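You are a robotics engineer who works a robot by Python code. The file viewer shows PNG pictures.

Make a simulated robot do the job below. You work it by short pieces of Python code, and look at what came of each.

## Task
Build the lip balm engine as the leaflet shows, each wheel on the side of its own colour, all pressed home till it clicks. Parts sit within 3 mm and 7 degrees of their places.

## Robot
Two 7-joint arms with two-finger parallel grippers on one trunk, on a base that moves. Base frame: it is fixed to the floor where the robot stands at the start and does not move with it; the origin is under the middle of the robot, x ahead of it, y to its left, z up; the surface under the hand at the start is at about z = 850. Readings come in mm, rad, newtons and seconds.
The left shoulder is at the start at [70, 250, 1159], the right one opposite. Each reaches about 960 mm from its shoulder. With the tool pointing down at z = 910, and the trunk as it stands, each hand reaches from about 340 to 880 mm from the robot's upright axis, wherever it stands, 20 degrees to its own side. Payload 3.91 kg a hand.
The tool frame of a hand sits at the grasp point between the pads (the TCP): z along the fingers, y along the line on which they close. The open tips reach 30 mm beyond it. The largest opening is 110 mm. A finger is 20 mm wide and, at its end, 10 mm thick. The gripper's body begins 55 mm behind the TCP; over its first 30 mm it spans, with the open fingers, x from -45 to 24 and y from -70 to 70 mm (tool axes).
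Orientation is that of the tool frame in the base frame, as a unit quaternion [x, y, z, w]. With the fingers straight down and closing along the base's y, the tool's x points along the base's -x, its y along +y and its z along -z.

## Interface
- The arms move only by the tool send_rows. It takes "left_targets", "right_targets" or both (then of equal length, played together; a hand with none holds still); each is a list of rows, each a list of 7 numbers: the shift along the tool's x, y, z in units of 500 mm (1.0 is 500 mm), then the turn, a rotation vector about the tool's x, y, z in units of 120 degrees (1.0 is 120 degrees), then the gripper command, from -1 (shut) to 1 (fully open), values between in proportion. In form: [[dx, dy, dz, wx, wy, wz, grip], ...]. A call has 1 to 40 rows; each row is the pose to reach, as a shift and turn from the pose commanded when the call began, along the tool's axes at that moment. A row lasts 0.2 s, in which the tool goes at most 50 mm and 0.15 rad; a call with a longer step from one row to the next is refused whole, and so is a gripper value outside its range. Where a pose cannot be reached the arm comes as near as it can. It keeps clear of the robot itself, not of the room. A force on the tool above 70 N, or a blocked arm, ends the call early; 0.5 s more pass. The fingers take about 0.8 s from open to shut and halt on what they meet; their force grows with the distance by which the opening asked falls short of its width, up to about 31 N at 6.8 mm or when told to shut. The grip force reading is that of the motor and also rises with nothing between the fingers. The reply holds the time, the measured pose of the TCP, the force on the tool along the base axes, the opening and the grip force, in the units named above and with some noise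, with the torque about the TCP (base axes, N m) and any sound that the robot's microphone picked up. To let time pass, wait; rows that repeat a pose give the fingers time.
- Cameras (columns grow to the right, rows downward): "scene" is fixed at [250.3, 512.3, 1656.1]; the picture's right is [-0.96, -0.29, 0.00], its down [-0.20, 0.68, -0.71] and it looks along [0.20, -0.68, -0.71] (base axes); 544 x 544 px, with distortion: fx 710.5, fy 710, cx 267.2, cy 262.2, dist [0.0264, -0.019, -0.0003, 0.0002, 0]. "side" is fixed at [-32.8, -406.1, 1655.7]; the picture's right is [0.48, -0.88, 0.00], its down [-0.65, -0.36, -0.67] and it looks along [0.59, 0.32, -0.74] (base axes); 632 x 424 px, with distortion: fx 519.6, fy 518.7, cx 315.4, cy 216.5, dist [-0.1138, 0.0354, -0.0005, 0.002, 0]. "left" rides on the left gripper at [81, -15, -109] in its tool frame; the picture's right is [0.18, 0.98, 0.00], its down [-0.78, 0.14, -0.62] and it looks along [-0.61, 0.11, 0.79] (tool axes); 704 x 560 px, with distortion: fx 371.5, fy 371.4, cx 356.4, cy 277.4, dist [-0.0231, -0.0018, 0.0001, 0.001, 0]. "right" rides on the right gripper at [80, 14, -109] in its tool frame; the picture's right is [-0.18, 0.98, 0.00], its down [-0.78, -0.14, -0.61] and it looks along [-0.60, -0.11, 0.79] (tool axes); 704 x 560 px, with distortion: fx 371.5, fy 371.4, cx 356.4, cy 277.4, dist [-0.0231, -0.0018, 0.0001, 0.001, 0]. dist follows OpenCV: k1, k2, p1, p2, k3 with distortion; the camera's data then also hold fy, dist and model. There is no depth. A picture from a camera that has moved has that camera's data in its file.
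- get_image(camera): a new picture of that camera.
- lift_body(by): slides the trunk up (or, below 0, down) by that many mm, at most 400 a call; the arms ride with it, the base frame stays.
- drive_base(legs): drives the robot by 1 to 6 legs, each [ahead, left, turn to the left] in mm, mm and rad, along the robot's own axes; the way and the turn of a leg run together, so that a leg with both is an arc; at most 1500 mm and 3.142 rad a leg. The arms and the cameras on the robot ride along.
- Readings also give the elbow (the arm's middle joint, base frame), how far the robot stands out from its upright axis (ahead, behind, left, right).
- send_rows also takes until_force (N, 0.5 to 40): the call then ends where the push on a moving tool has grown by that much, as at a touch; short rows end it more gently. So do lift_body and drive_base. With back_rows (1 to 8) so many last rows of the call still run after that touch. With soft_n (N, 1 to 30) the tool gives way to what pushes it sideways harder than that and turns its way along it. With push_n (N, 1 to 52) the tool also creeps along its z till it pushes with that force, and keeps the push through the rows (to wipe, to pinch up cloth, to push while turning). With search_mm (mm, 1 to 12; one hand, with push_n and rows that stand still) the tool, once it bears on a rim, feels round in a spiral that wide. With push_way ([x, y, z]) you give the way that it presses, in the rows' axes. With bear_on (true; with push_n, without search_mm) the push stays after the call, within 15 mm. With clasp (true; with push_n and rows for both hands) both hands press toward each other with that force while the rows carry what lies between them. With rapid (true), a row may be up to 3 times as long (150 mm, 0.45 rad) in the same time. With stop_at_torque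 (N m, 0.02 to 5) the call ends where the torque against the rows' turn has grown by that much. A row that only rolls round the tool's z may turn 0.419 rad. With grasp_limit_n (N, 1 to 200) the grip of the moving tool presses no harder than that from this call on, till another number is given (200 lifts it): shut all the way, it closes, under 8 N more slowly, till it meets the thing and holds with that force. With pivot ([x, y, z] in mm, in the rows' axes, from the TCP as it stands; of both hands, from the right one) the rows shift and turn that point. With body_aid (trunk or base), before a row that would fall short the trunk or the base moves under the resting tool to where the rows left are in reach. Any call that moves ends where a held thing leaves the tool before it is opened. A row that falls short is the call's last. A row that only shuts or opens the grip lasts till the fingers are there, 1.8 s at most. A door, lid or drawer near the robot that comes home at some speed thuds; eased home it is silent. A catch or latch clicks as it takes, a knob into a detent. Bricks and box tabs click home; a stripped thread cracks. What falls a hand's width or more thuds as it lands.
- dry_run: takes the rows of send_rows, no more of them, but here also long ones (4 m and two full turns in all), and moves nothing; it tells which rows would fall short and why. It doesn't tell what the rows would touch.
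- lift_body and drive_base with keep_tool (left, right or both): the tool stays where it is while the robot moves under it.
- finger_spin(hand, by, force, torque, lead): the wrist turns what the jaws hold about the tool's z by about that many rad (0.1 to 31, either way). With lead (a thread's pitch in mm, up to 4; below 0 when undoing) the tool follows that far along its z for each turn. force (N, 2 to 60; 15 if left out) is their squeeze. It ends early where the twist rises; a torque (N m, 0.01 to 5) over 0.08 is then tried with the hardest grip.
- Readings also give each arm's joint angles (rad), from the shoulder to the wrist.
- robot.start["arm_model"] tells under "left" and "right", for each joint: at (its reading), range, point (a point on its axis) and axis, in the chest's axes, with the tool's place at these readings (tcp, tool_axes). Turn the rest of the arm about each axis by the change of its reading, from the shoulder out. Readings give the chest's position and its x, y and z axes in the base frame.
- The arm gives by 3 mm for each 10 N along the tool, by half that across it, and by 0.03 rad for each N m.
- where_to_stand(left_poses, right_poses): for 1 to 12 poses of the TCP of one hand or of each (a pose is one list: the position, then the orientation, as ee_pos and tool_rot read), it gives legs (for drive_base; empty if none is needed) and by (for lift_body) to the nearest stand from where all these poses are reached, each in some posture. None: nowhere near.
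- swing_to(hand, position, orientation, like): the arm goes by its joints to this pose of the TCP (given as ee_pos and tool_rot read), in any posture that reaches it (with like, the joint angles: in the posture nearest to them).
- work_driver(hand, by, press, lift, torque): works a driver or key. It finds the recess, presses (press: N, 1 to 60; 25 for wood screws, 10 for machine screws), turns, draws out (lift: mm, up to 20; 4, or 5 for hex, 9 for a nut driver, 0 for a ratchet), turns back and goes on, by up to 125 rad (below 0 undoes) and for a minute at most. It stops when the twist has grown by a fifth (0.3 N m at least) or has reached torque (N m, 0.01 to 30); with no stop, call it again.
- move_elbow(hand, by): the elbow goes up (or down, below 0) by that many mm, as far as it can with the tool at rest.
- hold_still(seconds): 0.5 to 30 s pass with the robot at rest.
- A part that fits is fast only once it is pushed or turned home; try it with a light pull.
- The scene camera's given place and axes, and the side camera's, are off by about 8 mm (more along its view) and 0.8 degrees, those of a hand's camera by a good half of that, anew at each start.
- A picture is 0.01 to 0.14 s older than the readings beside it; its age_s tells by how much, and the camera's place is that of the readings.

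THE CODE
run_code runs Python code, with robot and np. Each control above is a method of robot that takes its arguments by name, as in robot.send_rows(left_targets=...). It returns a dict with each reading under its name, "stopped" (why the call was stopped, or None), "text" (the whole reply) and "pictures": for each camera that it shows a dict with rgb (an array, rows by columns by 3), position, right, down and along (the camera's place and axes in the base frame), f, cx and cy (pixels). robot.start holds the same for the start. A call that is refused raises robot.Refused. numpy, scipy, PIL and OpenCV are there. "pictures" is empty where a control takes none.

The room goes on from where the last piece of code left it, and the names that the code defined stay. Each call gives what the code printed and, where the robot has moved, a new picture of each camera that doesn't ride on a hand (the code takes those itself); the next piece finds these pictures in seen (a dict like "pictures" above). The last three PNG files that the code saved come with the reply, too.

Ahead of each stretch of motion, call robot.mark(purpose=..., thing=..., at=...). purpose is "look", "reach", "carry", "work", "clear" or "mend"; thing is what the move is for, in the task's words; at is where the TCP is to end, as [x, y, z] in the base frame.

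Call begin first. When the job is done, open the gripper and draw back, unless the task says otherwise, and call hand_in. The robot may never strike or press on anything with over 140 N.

Request:
begin()

```text
The code runs in /workdir/runs/start0.
t: 0.0
left_ee_pos: [626.7, 166.8, 1110.6]
left_tool_rot: [0.001, 1.0, 0.0, -0.002]
left_ft_force: [-0.4, 0.3, 0.7]
left_wrist_torque: [0.02, 0.0, -0.01]
left_width: 109.9
left_grasp_force: 0.0
left_joint angles: [1.59, 0.564, -1.22, 1.557, -1.562, 1.93, -2.145]
left_elbow: [416.8, 448.3, 1172.5]
right_ee_pos: [459.7, -310.9, 1210.8]
right_tool_rot: [-0.001, 1.0, 0.0, 0.0]
right_ft_force: [0.1, -0.3, -0.7]
right_wrist_torque: [-0.01, -0.02, 0.02]
right_width: 110.1
right_grasp_force: 0.0
right_joint angles: [1.916, 1.045, -1.297, 1.97, -1.159, 2.011, -2.098]
right_elbow: [275.1, -587.1, 1238.2]
trunk travel left (down, up): [-594.0, 346.0]
robot x, y, heading: [-1.3, 1.8, 0.002]
stands out: [682.0, 290.0, 530.0, 666.0]
chest position: [4.2, -1.0, 1159.5]
chest axes: [[1.0, 0.0, -0.0039], [0.0, 1.0, 0.0006], [0.0039, -0.0006, 1.0]]
at 0 s; pictures: scene, side
```

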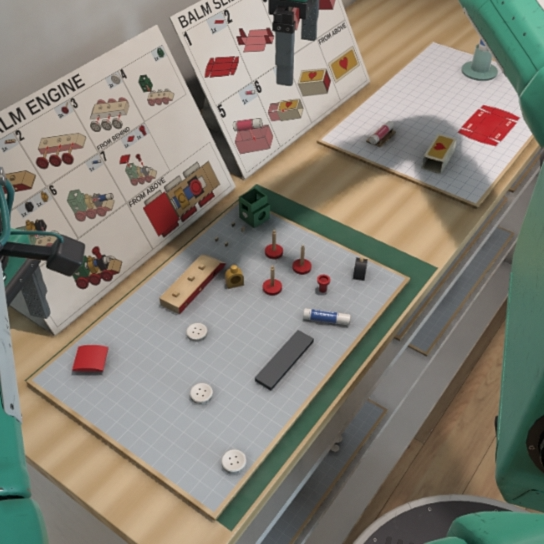

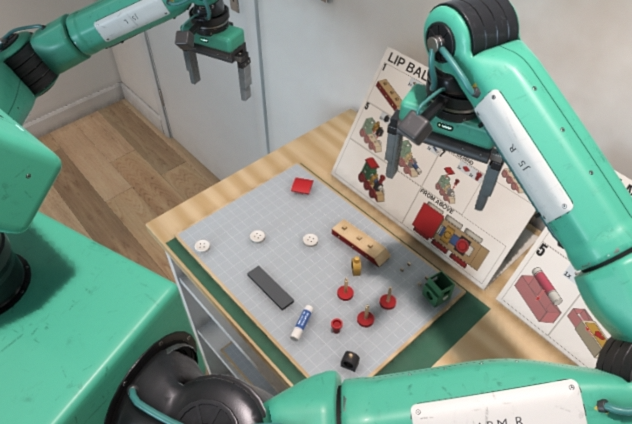

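```python
from PIL import Image
import cv2, json
print(robot.start.keys())
P={}
for c in ['scene','side','left','right']:
    r=robot.get_image(camera=c)
    P[c]=r['pictures'][c]
    print(c,{k:v for k,v in P[c].items() if k!='rgb'})
def save(p,name,s=2,box=None):
    im=Image.fromarray(np.asarray(p['rgb'] if isinstance(p,dict) else p).astype(np.uint8))
    if box: im=im.crop(box)
    im=im.resize((int(im.width*s),int(im.height*s)),Image.LANCZOS)
    im.save(name)
save(P['left'],'l.png',2);save(P['right'],'r.png',2);save(P['scene'],'s.png',2.5)
print(robot.start['arm_model'])
```

```text
dict_keys(['stopped', 'text', 't', 'left_ee_pos', 'left_tool_rot', 'left_ft_force', 'left_wrist_torque', 'left_width', 'left_grasp_force', 'left_joint angles', 'left_elbow', 'right_ee_pos', 'right_tool_rot', 'right_ft_force', 'right_wrist_torque', 'right_width', 'right_grasp_force', 'right_joint angles', 'right_elbow', 'trunk travel left (down, up)', 'robot x, y, heading', 'stands out', 'chest position', 'chest axes', 'pictures', 'arm_model'])
scene {'position': array([ 250.3,  512.3, 1656.1]), 'right': array([-0.9581, -0.2865,  0.    ]), 'down': array([-0.2024,  0.6768, -0.7078]), 'along': array([ 0.2028, -0.6781, -0.7065]), 'f': 710.5, 'cx': 267.2, 'cy': 262.2, 'fy': 710.0, 'dist': array([ 0.0264, -0.019 , -0.0003,  0.0002,  0.    ]), 'model': 'radial', 'age_s': 0.091}
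side {'position': array([ -32.8, -406.1, 1655.7]), 'right': array([ 0.4812, -0.8766,  0.    ]), 'down': array([-0.6485, -0.3559, -0.6729]), 'along': array([ 0.5899,  0.3238, -0.7398]), 'f': 519.6, 'cx': 315.4, 'cy': 216.5, 'fy': 518.7, 'dist': array([-0.1138,  0.0354, -0.0005,  0.002 ,  0.    ]), 'model': 'radial', 'age_s': 0.056}
left {'position': array([ 546.9,  152.6, 1219.5]), 'right': array([-0.1778,  0.9841,  0.0027]), 'down': array([0.7766, 0.1387, 0.6145]), 'along': array([ 0.6043,  0.1114, -0.789 ]), 'f': 371.5, 'cx': 356.4, 'cy': 277.4, 'fy': 371.4, 'dist': array([-0.0231, -0.0018,  0.0001,  0.001 ,  0.    ]), 'model': 'radial', 'age_s': 0.049}
right {'position': array([ 380. , -296.8, 1321.2]), 'right': array([ 0.1792,  0.9838, -0.0011]), 'down': array([ 0.7757, -0.1406,  0.6152]), 'along': array([ 0.6051, -0.1111, -0.7884]), 'f': 371.5, 'cx': 356.4, 'cy': 277.4, 'fy': 371.4, 'dist': array([-0.0231, -0.0018,  0.0001,  0.001 ,  0.    ]), 'model': 'radial', 'age_s': 0.036}
{'left': {'at': [1.5893, 0.56444, -1.22033, 1.55753, -1.5619, 1.92981, -2.14431], 'range': [[-1.15192, 2.96706], [-0.40143, 2.56563], [-2.56563, 2.56563], [0.03491, 2.51327], [-2.86234, 2.86234], [-2.00713, 2.00713], [-3.00197, 3.00197]], 'point': [[65.5, 175.1, 0.5], [65.5, 250.7, 0.4], [166.8, 314.9, 2.7], [413.3, 448.8, 15.0], [489.9, 366.6, 57.3], [617.1, 168.8, 146.7], [617.5, 168.8, 91.7]], 'axis': [[0.0, -1.0, 0.0006], [-0.0224, 0.0006, 0.9997], [-0.8447, -0.5349, -0.0186], [0.2046, -0.2907, -0.9347], [-0.5057, 0.7862, -0.3552], [0.8399, 0.5427, 0.0055], [-0.0069, 0.0005, 1.0]], 'slides': [False, False, False, False, False, False, False], 'tcp': [618.4, 168.7, -43.3], 'tool_axes': [[-1.0, -0.0001, -0.0069], [-0.0001, 1.0, -0.0005], [0.0069, -0.0005, -1.0]]}, 'right': {'at': [1.91585, 1.04563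, -1.29765, 1.97083, -1.15838, 2.01097, -2.09858], 'range': [[-1.15192, 2.96706], [-0.40143, 2.56563], [-2.56563, 2.56563], [0.03491, 2.51327], [-2.86234, 2.86234], [-2.00713, 2.00713], [-3.00197, 3.00197]], 'point': [[65.5, -173.7, 0.7], [65.5, -249.3, 0.7], [122.0, -353.1, 21.4], [267.8, -585.6, 80.3], [335.4, -505.3, 138.4], [449.3, -308.5, 246.3], [449.7, -308.6, 191.3]], 'axis': [[0.0, -1.0, 0.0006], [0.3419, -0.0006, -0.9397], [0.4712, -0.8651, 0.172], [-0.5486, -0.1347, 0.8252], [0.4527, 0.7819, 0.4286], [-0.8639, 0.5037, -0.0064], [0.007, -0.0008, -1.0]], 'slides': [False, False, False, False, False, False, False], 'tcp': [450.6, -308.7, 56.3], 'tool_axes': [[-1.0, 0.0, -0.007], [0.0, 1.0, -0.0008], [0.007, -0.0008, -1.0]]}}
at 0 s; pictures: l.png, r.png, s.png
```

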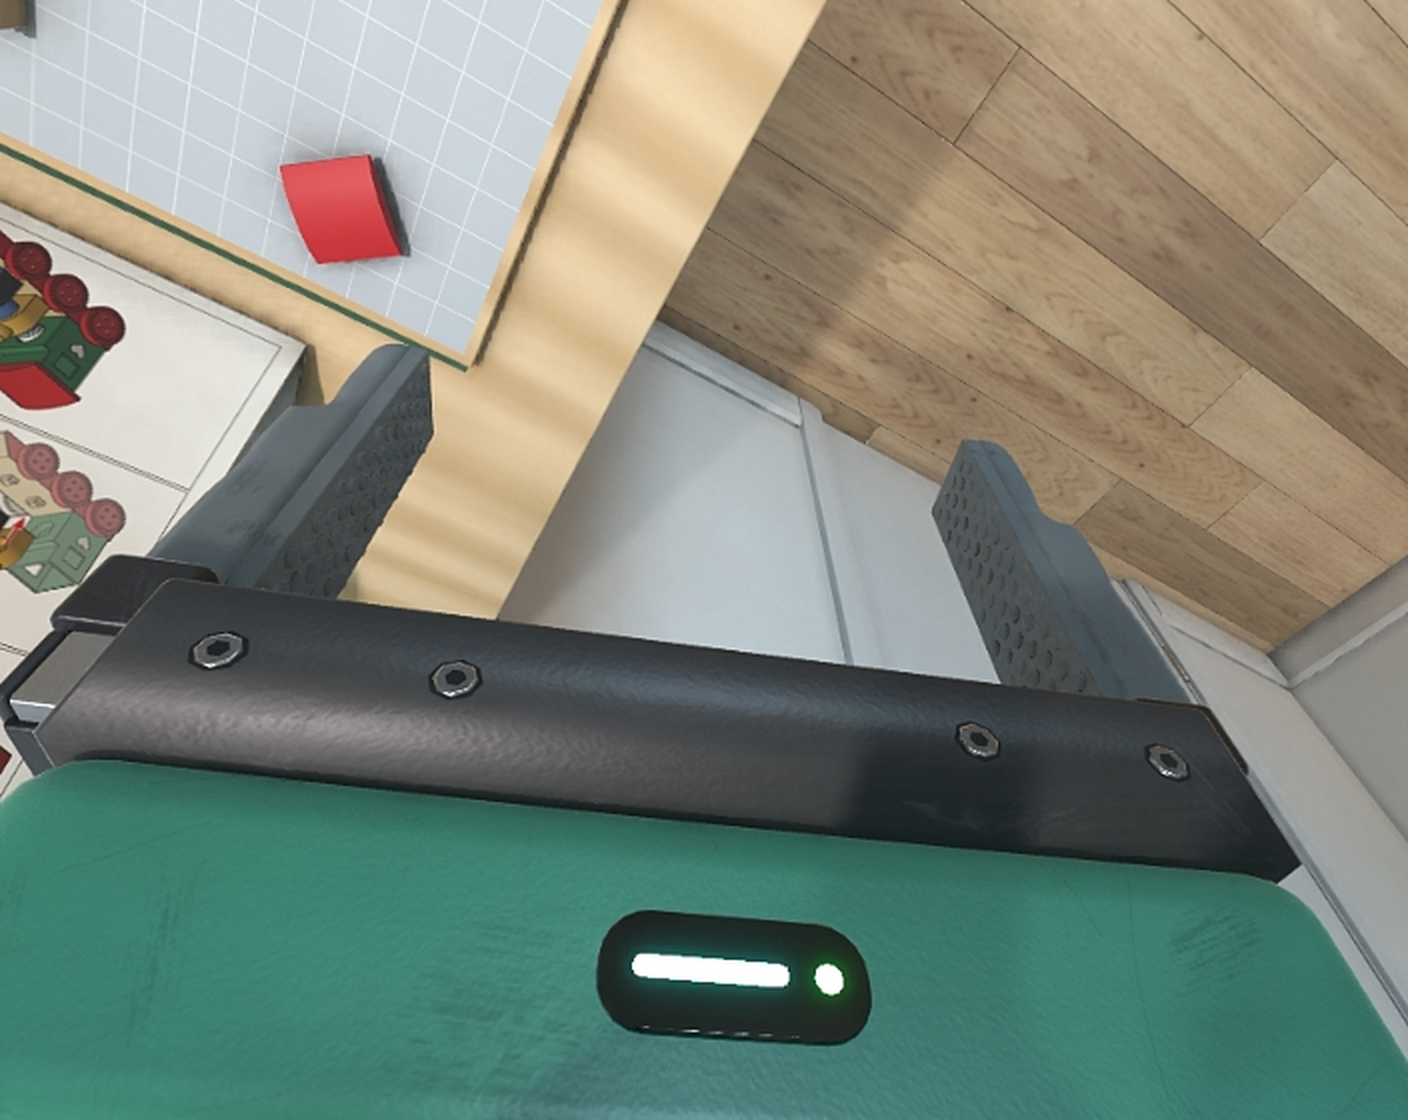

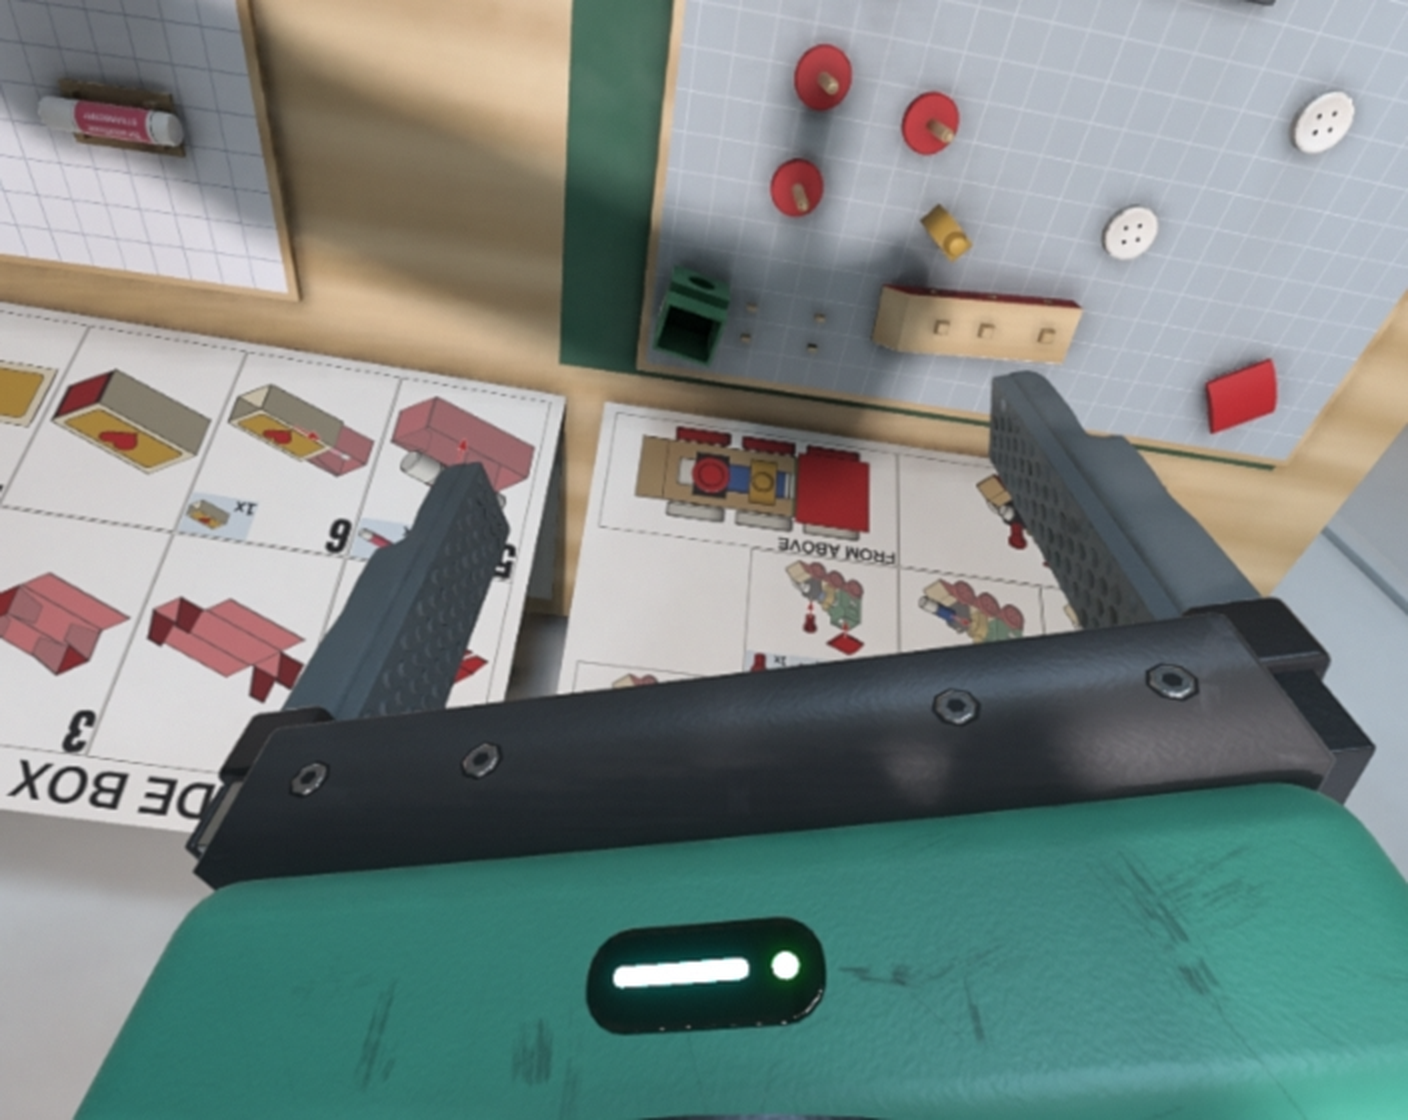

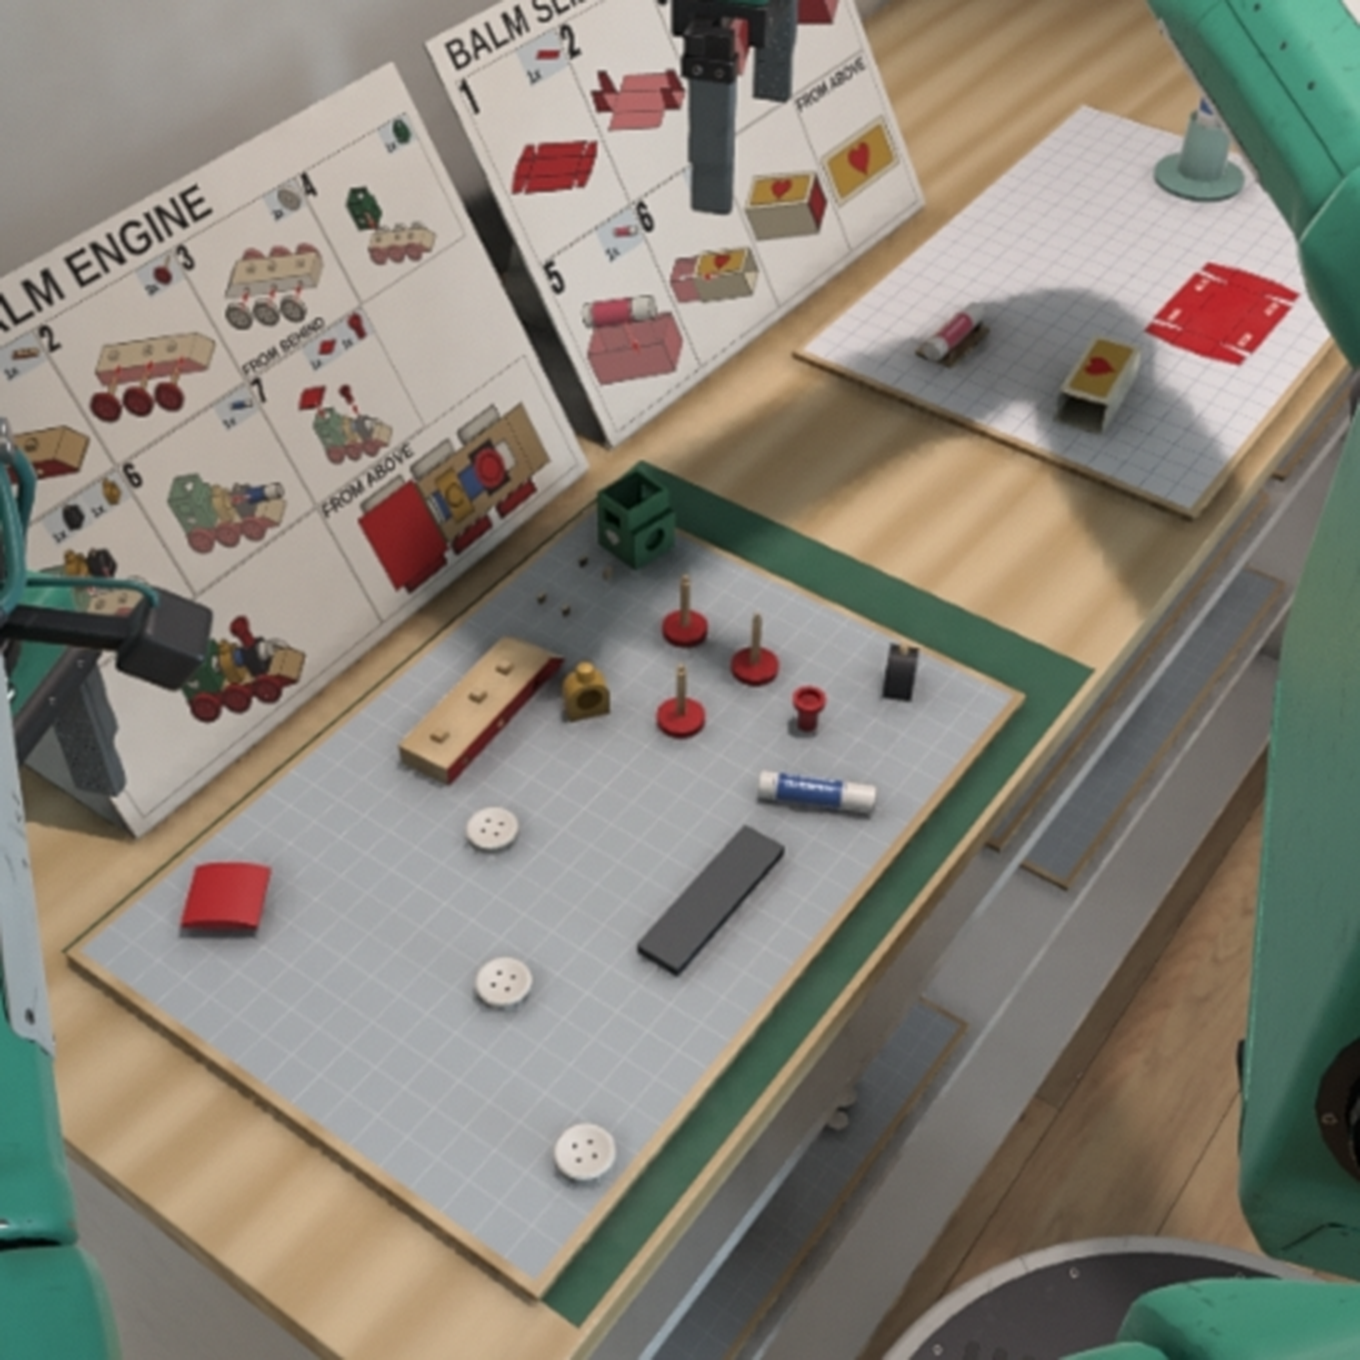

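```python
def grab(c,n=4):
    ps=[robot.get_image(camera=c)['pictures'][c] for _ in range(n)]
    p=dict(ps[-1]); p['rgb']=np.mean([q['rgb'].astype(float) for q in ps],0)
    for k in ['position','right','down','along']:
        p[k]=np.mean([q[k] for q in ps],0)
    return p
for c in ['scene','side','left','right']: P[c]=grab(c,8)
P0=dict(P)
save(P['scene'],'a.png',5,(0,20,250,330))
save(P['side'],'b.png',5,(320,40,560,300))
save(P['side'],'c.png',4.5,(170,160,480,390))
```

```text
at 0 s; pictures: a.png, b.png, c.png
```

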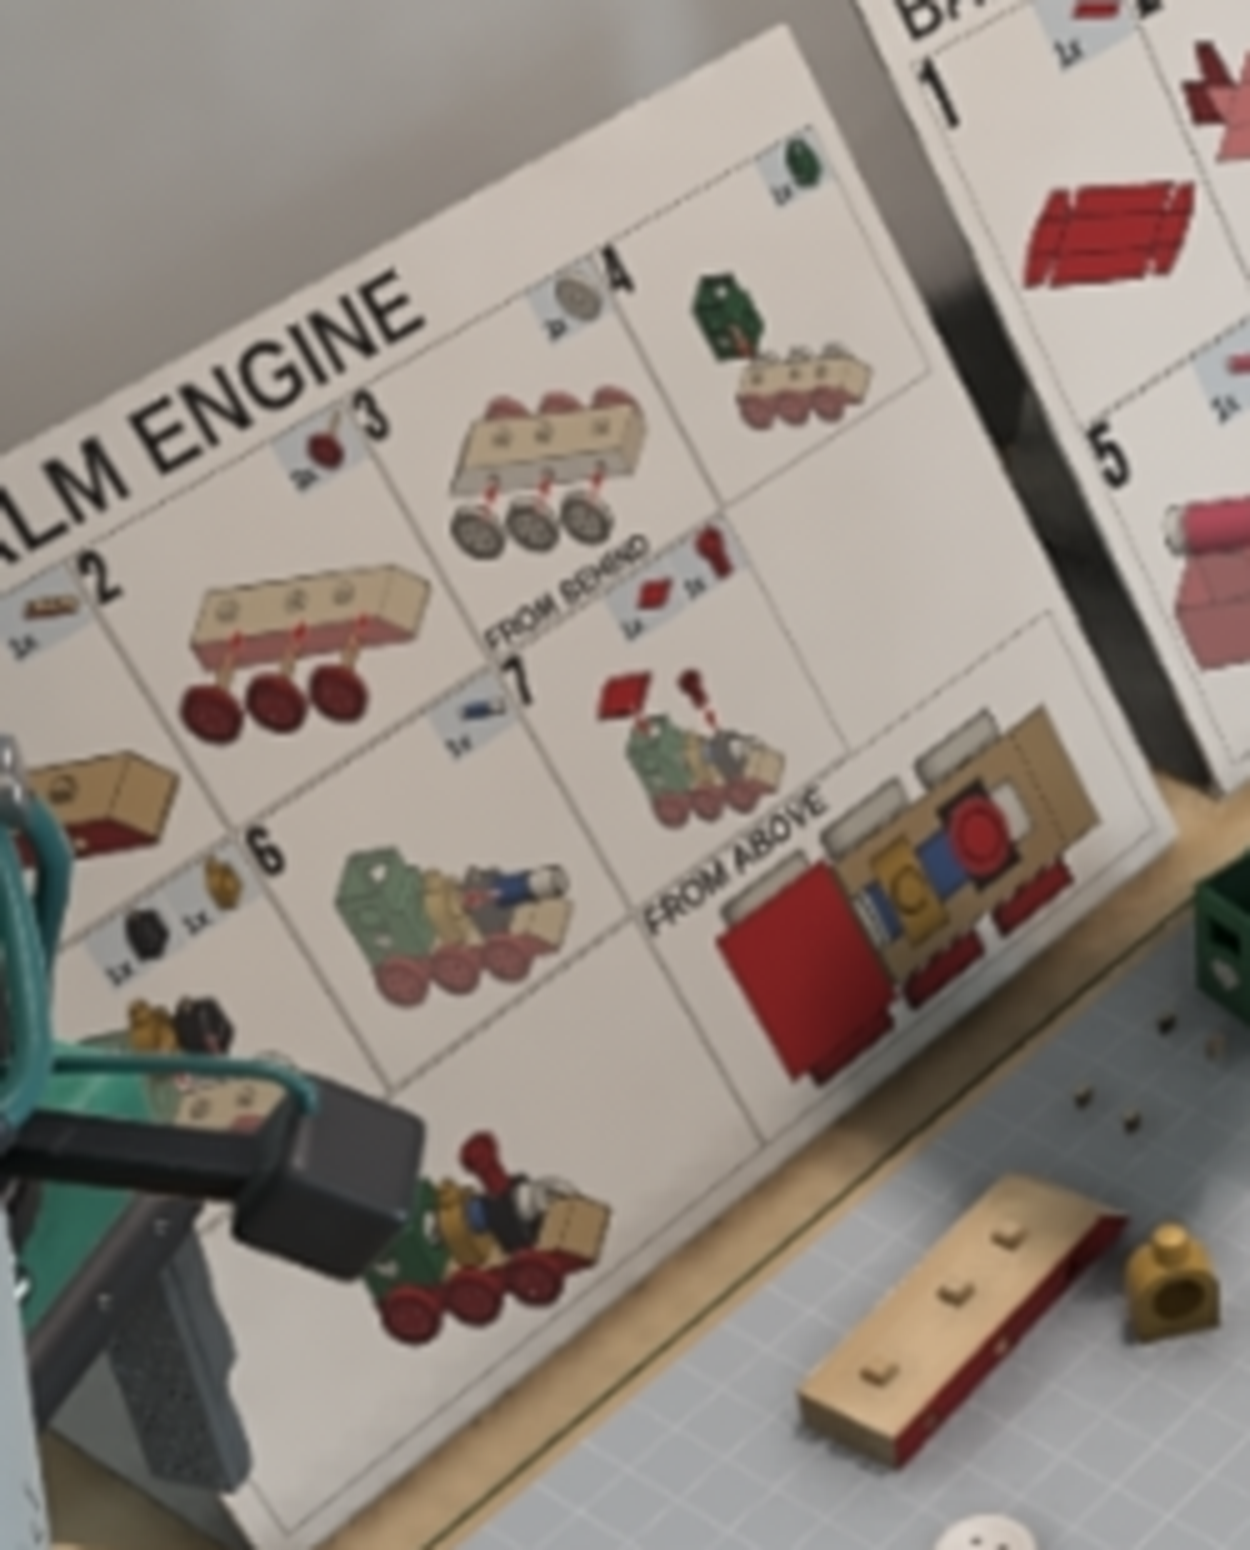

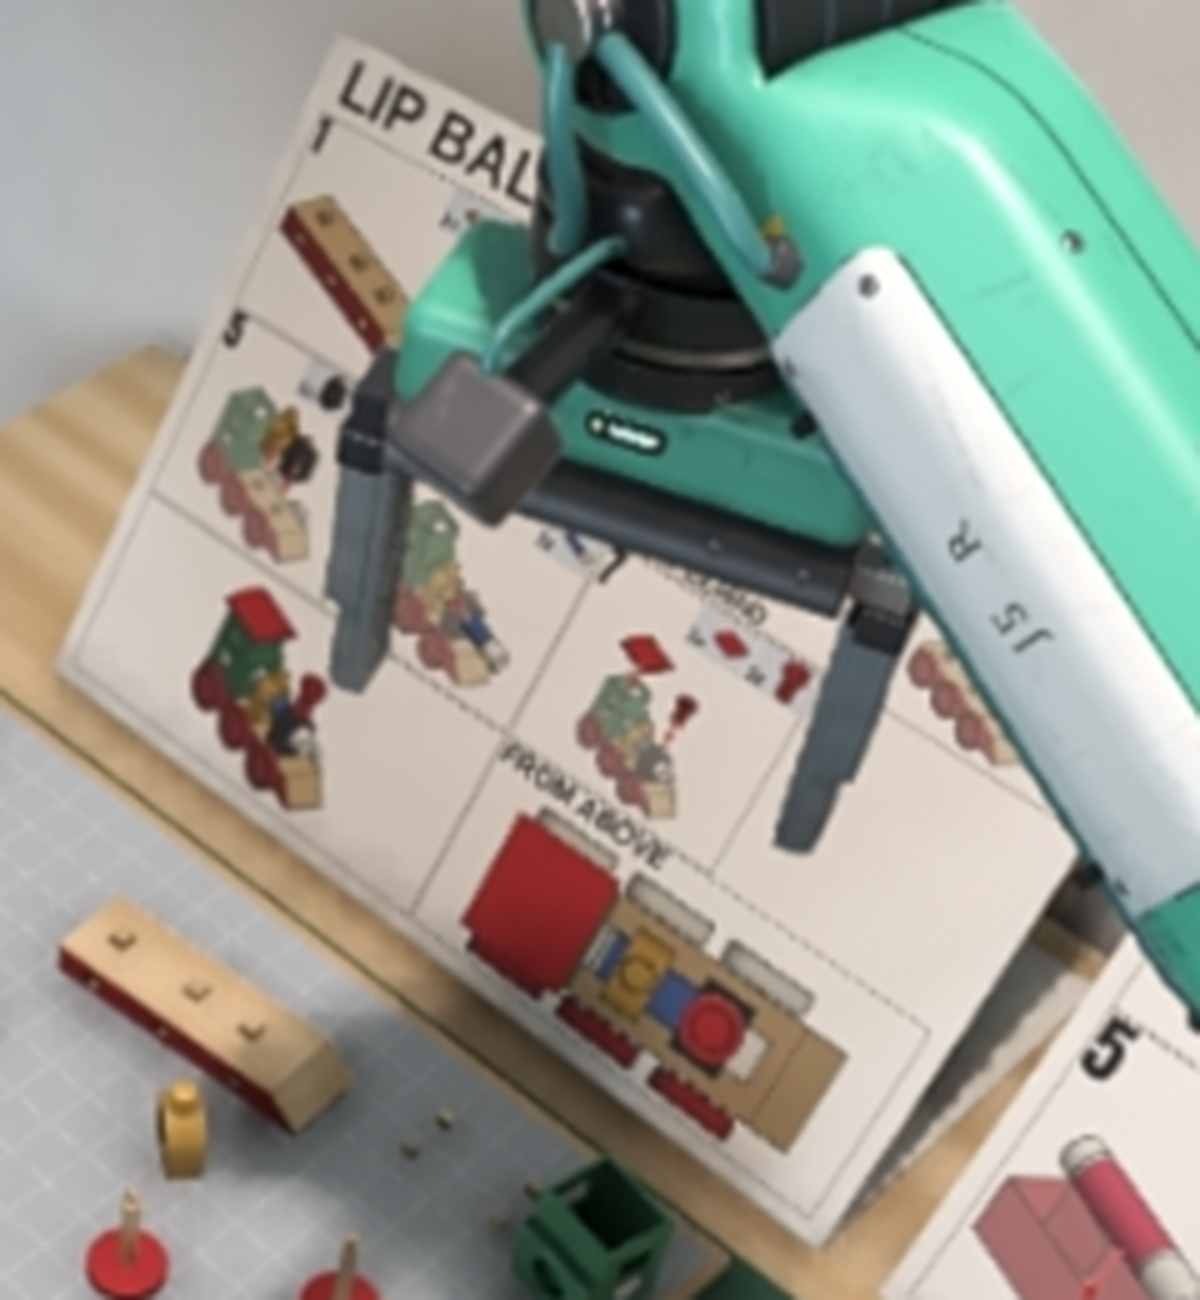

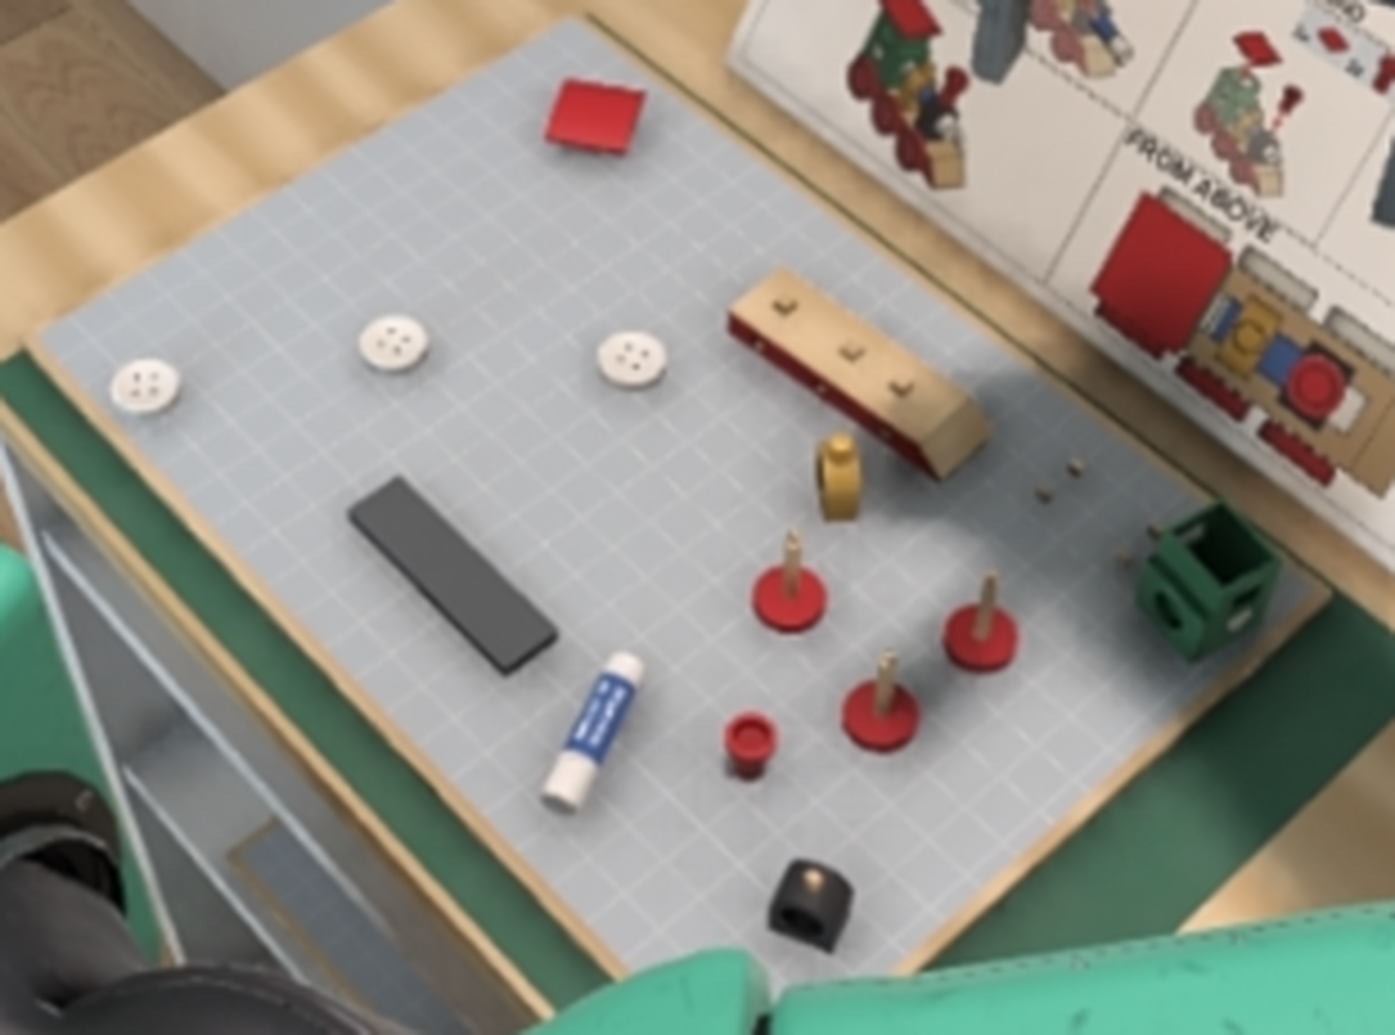

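```python
from scipy.spatial.transform import Rotation as Rot
from scipy.optimize import least_squares
np.set_printoptions(precision=2,suppress=True,linewidth=150)
def KK(p): return np.array([[p['f'],0,p['cx']],[0,p.get('fy',p['f']),p['cy']],[0,0,1.]])
def RR(p):
    M=np.array([p['right'],p['down'],p['along']],float)
    u,s,vt=np.linalg.svd(M); return u@vt
def proj(p,X):
    X=np.atleast_2d(np.asarray(X,float)); Xc=(X-p['position'])@RR(p).T
    x=Xc[:,0]/Xc[:,2]; y=Xc[:,1]/Xc[:,2]; k1,k2,p1,p2,k3=p['dist']
    r2=x*x+y*y; f=1+k1*r2+k2*r2*r2
    xd=x*f+2*p1*x*y+p2*(r2+2*x*x); yd=y*f+p1*(r2+2*y*y)+2*p2*x*y
    return np.c_[p['f']*xd+p['cx'],p['fy']*yd+p['cy']]
def ray(p,uv):
    n=cv2.undistortPoints(np.array(uv,float).reshape(-1,1,2),KK(p),np.array(p['dist'],float)).reshape(-1,2)
    d=np.c_[n,np.ones(len(n))]@RR(p)
    return d/np.linalg.norm(d,axis=1)[:,None]
def onz(p,uv,z):
    d=ray(p,uv); t=(z-p['position'][2])/d[:,2]
    return (p['position']+d*t[:,None]).squeeze()
def tri(*obs):
    A=np.zeros((3,3));b=np.zeros(3);L=[]
    for p,uv in obs:
        d=ray(p,uv)[0];M=np.eye(3)-np.outer(d,d);A+=M;b+=M@p['position'];L.append((M,p['position']))
    X=np.linalg.solve(A,b)
    return X,np.array([np.linalg.norm(M@(X-o)) for M,o in L])
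def U(x,y,s,box=(0,0)): return ((x+.5)/s-.5+box[0],(y+.5)/s-.5+box[1])
sc=lambda x,y:(P0['scene'],U(x,y,2.5)); sd=lambda x,y:(P0['side'],U(x,y,4.5,(170,160))); rg=lambda x,y:(P0['right'],U(x,y,2)); lf=lambda x,y:(P0['left'],U(x,y,2))
for n,o in dict(w1=[sc(492,828),sd(632,357),rg(1131,233)],w2=[sc(503,980),sd(393,341),rg(1324,122)],w3=[sc(584,1150),sd(145,384)],
  peg1=[sc(439,735),sd(785,302),rg(1047,336)],peg3=[sc(505,665),sd(902,383),rg(941,328)],
  ax1=[sc(682,668),sd(793,536),rg(947,135)],ax2=[sc(686,578),sd(992,576),rg(803,206)],ax3=[sc(757,617),sd(888,654),rg(832,88)],
  chim=[sc(809,697),sd(750,736)],blk=[sc(903,648),sd(814,877)],gold=[sc(586,668),sd(841,441),rg(957,245)],
  cornerFL=[sc(67,955),sd(578,10),rg(1273,464),lf(468,368)],cornerNL=[sc(540,1296),sd(24,338)],roof=[sc(227,895),sd(595,116),rg(1242,396),lf(341,208)]).items():
    print(n,*tri(*o))
def ortho(p,x0,x1,y0,y1,z,s=2):
    # up = +x, left=+y
    xs=np.arange(x1,x0,-1/s); ys=np.arange(y1,y0,-1/s)
    Y,X=np.meshgrid(ys,xs)
    uv=proj(p,np.c_[X.ravel(),Y.ravel(),np.full(X.size,z)]).astype(np.float32)
    return cv2.remap(np.asarray(p['rgb']).astype(np.float32),uv[:,0].reshape(X.shape),uv[:,1].reshape(X.shape),cv2.INTER_CUBIC).clip(0,255)
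save(ortho(P['scene'],150,750,-400,250,855),'a.png',1)
save(ortho(P['side'],150,750,-400,250,855),'b.png',1)
save(P['right'],'c.png',4,(300,0,680,300))
```

```text
w1 [534.84 -80.96 870.41] [2.06 1.42 1.34]
w2 [492.4   15.02 870.29] [1.95 0.8  1.22]
w3 [418.98  96.8  869.88] [1.35 1.35]
peg1 [ 585.01 -129.16  883.02] [1.78 2.11 1.36]
peg3 [ 567.58 -193.64  884.21] [1.76 1.96 1.8 ]
ax1 [ 456.7  -196.69  910.82] [2.67 1.26 2.21]
ax2 [ 476.11 -271.15  912.1 ] [2.7  2.38 3.49]
ax3 [ 426.05 -251.32  910.45] [3.34 1.75 3.63]
chim [ 381.78 -217.88  886.73] [1.12 1.12]
blk [ 335.7  -266.44  895.69] [1.79 1.79]
gold [ 513.98 -189.4   901.7 ] [2.51 2.11 2.08]
cornerFL [727.7   57.53 857.41] [1.82 4.51 2.32 2.16]
cornerNL [418.13 167.91 859.74] [2.72 2.72]
roof [654.04   6.89 873.36] [1.23 2.57 0.77 2.42]
at 0 s; pictures: a.png, b.png, c.png
```

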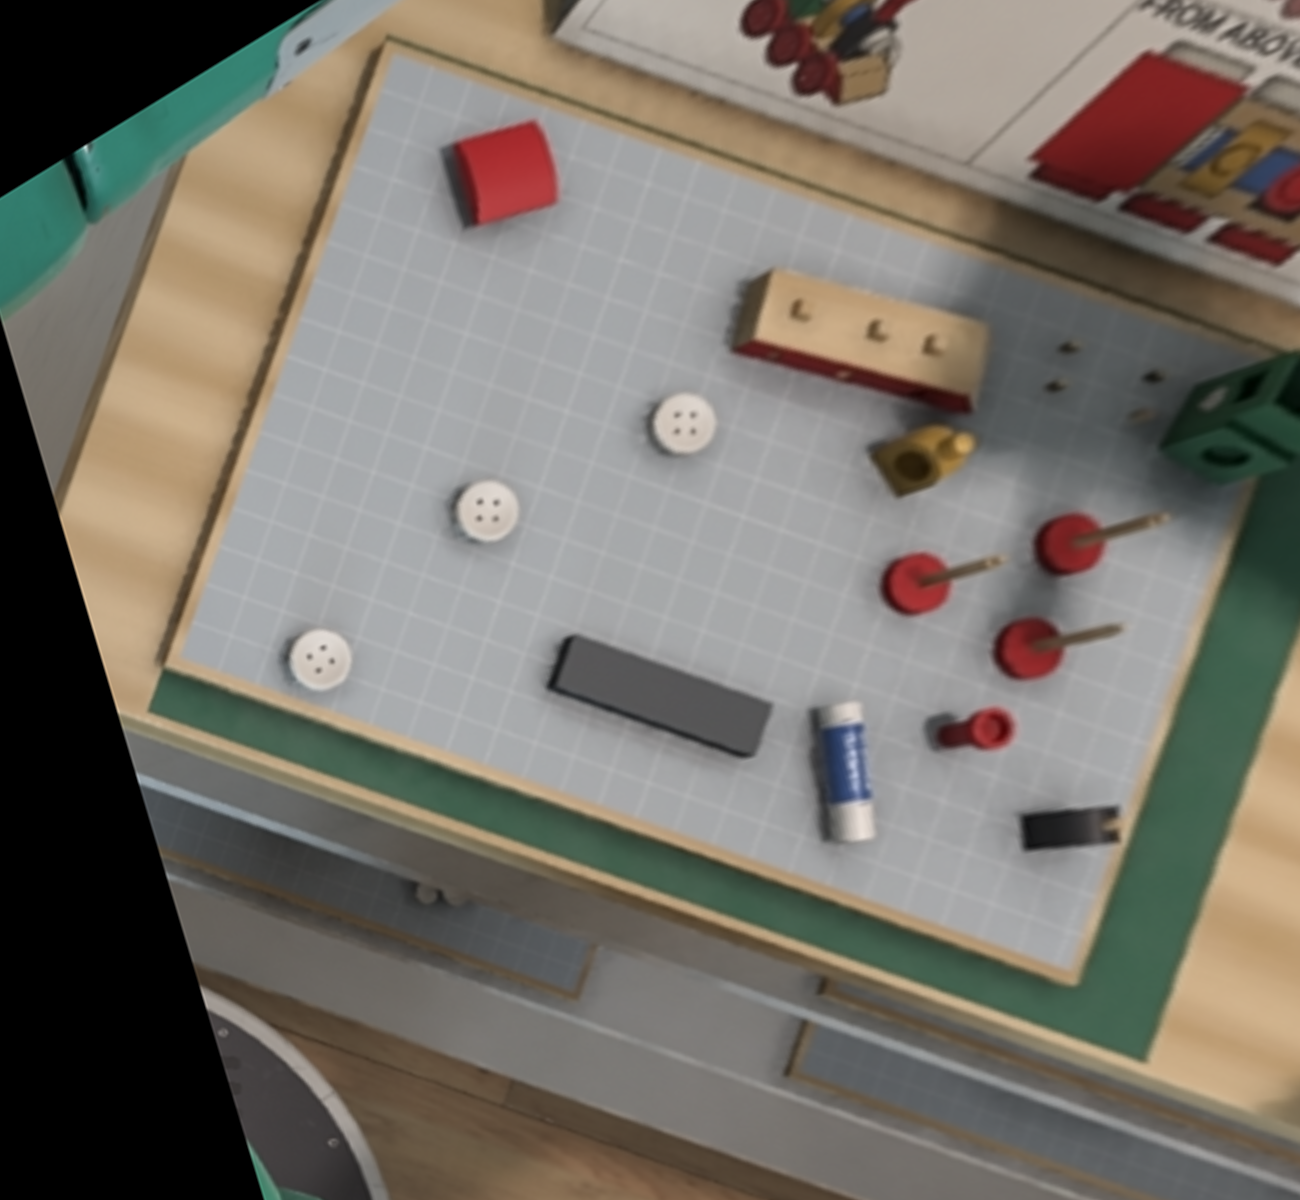

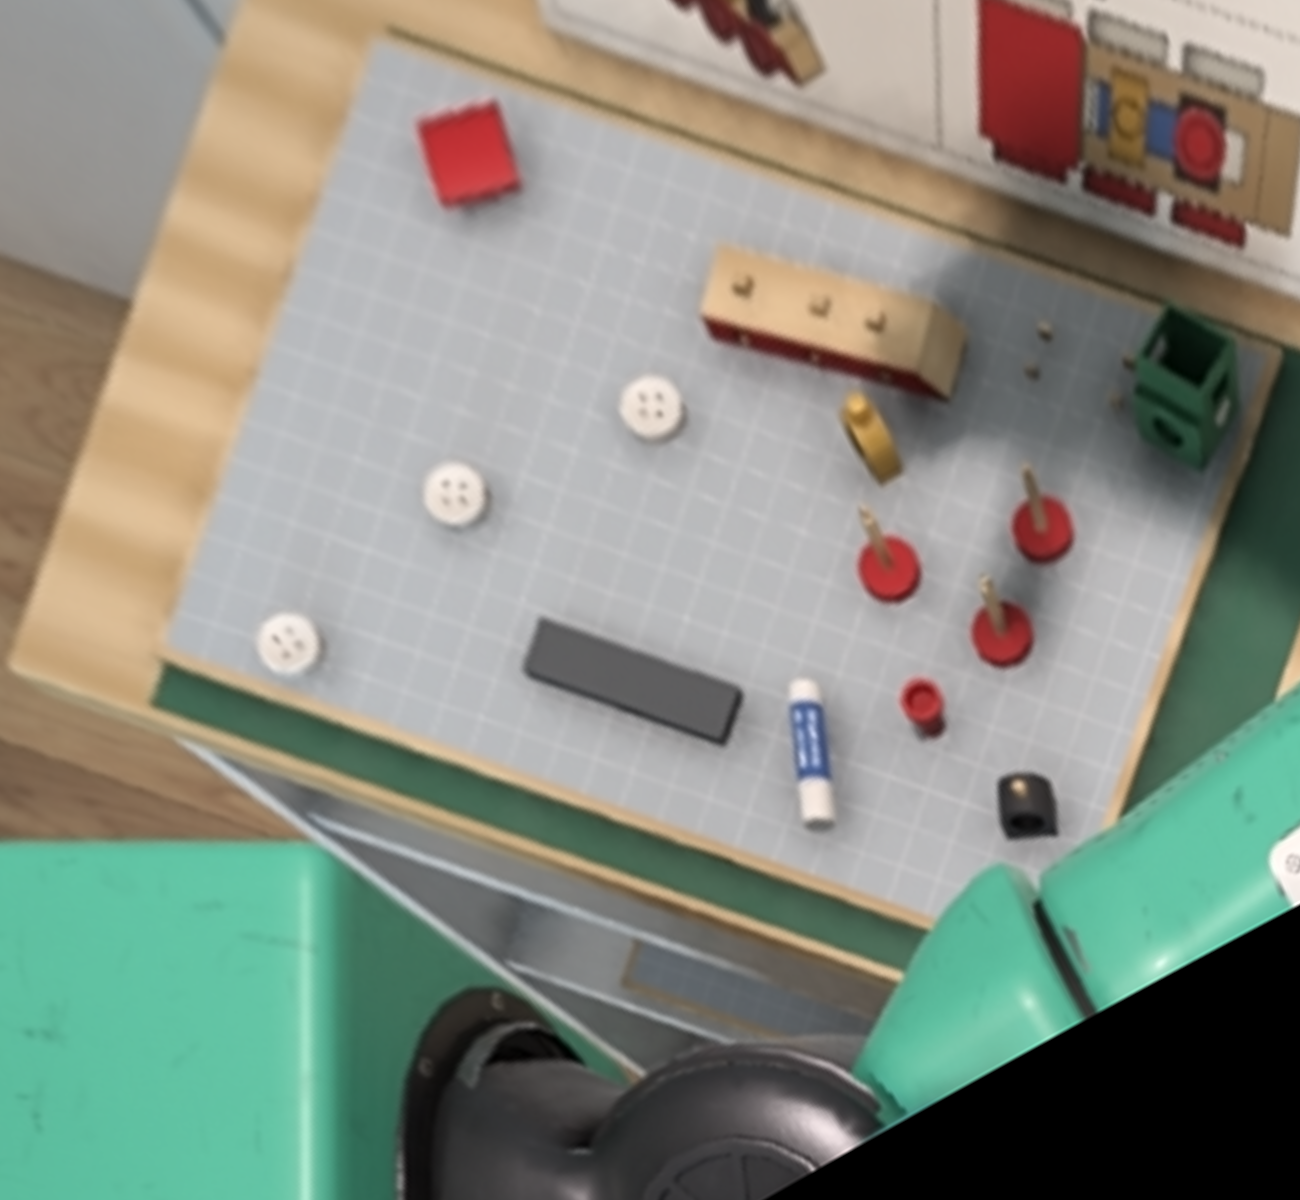

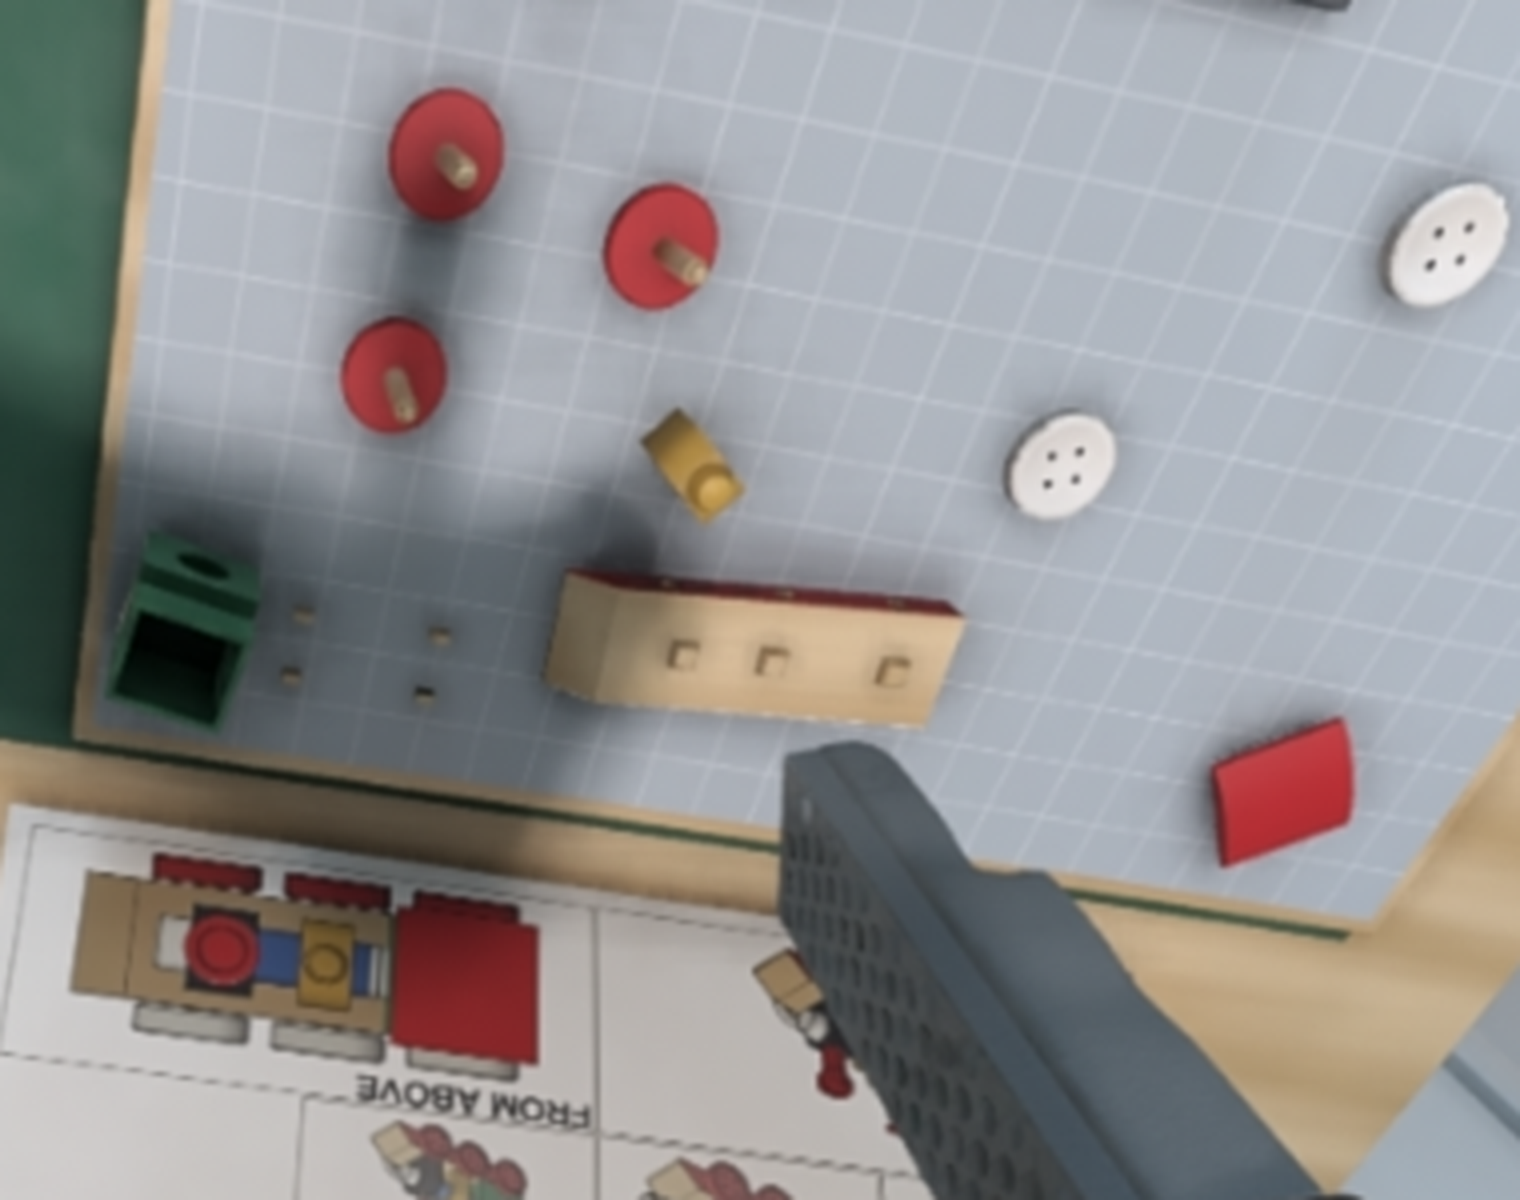

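```python
sa=lambda x,y:(P0['scene'],U(x,y,5,(0,20))); sb=lambda x,y:(P0['side'],U(x,y,5,(320,40)))
BR=tri(sa(1178,838),sb(820,1250),rg(606,403))[0]; BL=tri(sc(138,836),sb(57,665),lf(306,346))[0]
print(BR,BL,np.linalg.norm(BR-BL))
m7=tri(sa(693,685),sb(684,708),rg(810,625))[0]
ex=(BR-BL)/np.linalg.norm(BR-BL); ey=m7-BL; ey-=ex*(ey@ex); ey/=np.linalg.norm(ey); print(ex,ey)
def plane_view(p,O,ex,ey,a0,a1,b0,b1,s):
    A,B=np.meshgrid(np.arange(a0,a1,1/s),np.arange(b1,b0,-1/s))
    X=O+A.reshape(-1,1)*ex+B.reshape(-1,1)*ey
    uv=proj(p,X).astype(np.float32)
    return cv2.remap(np.asarray(p['rgb']).astype(np.float32),uv[:,0].reshape(A.shape),uv[:,1].reshape(A.shape),cv2.INTER_LANCZOS4).clip(0,255)
LF=(BL,ex,ey)
def sharp(im,s=4,a=1.2): return (im+a*(im-cv2.GaussianBlur(im,(0,0),s))).clip(0,255)
save(sharp(plane_view(P0['scene'],*LF,-10,370,-10,300,4)),'a.png',1)
save(sharp(plane_view(P0['side'],*LF,-10,370,-10,300,4)),'b.png',1)
save(P0['scene'],'c.png',6,(150,170,390,350))
```

```text
[ 589.73 -415.3   860.09] [729.26 -24.62 861.05] 414.8532134343863
[-0.34 -0.94 -0.  ] [ 0.45 -0.16  0.88]
at 0 s; pictures: a.png, b.png, c.png
```

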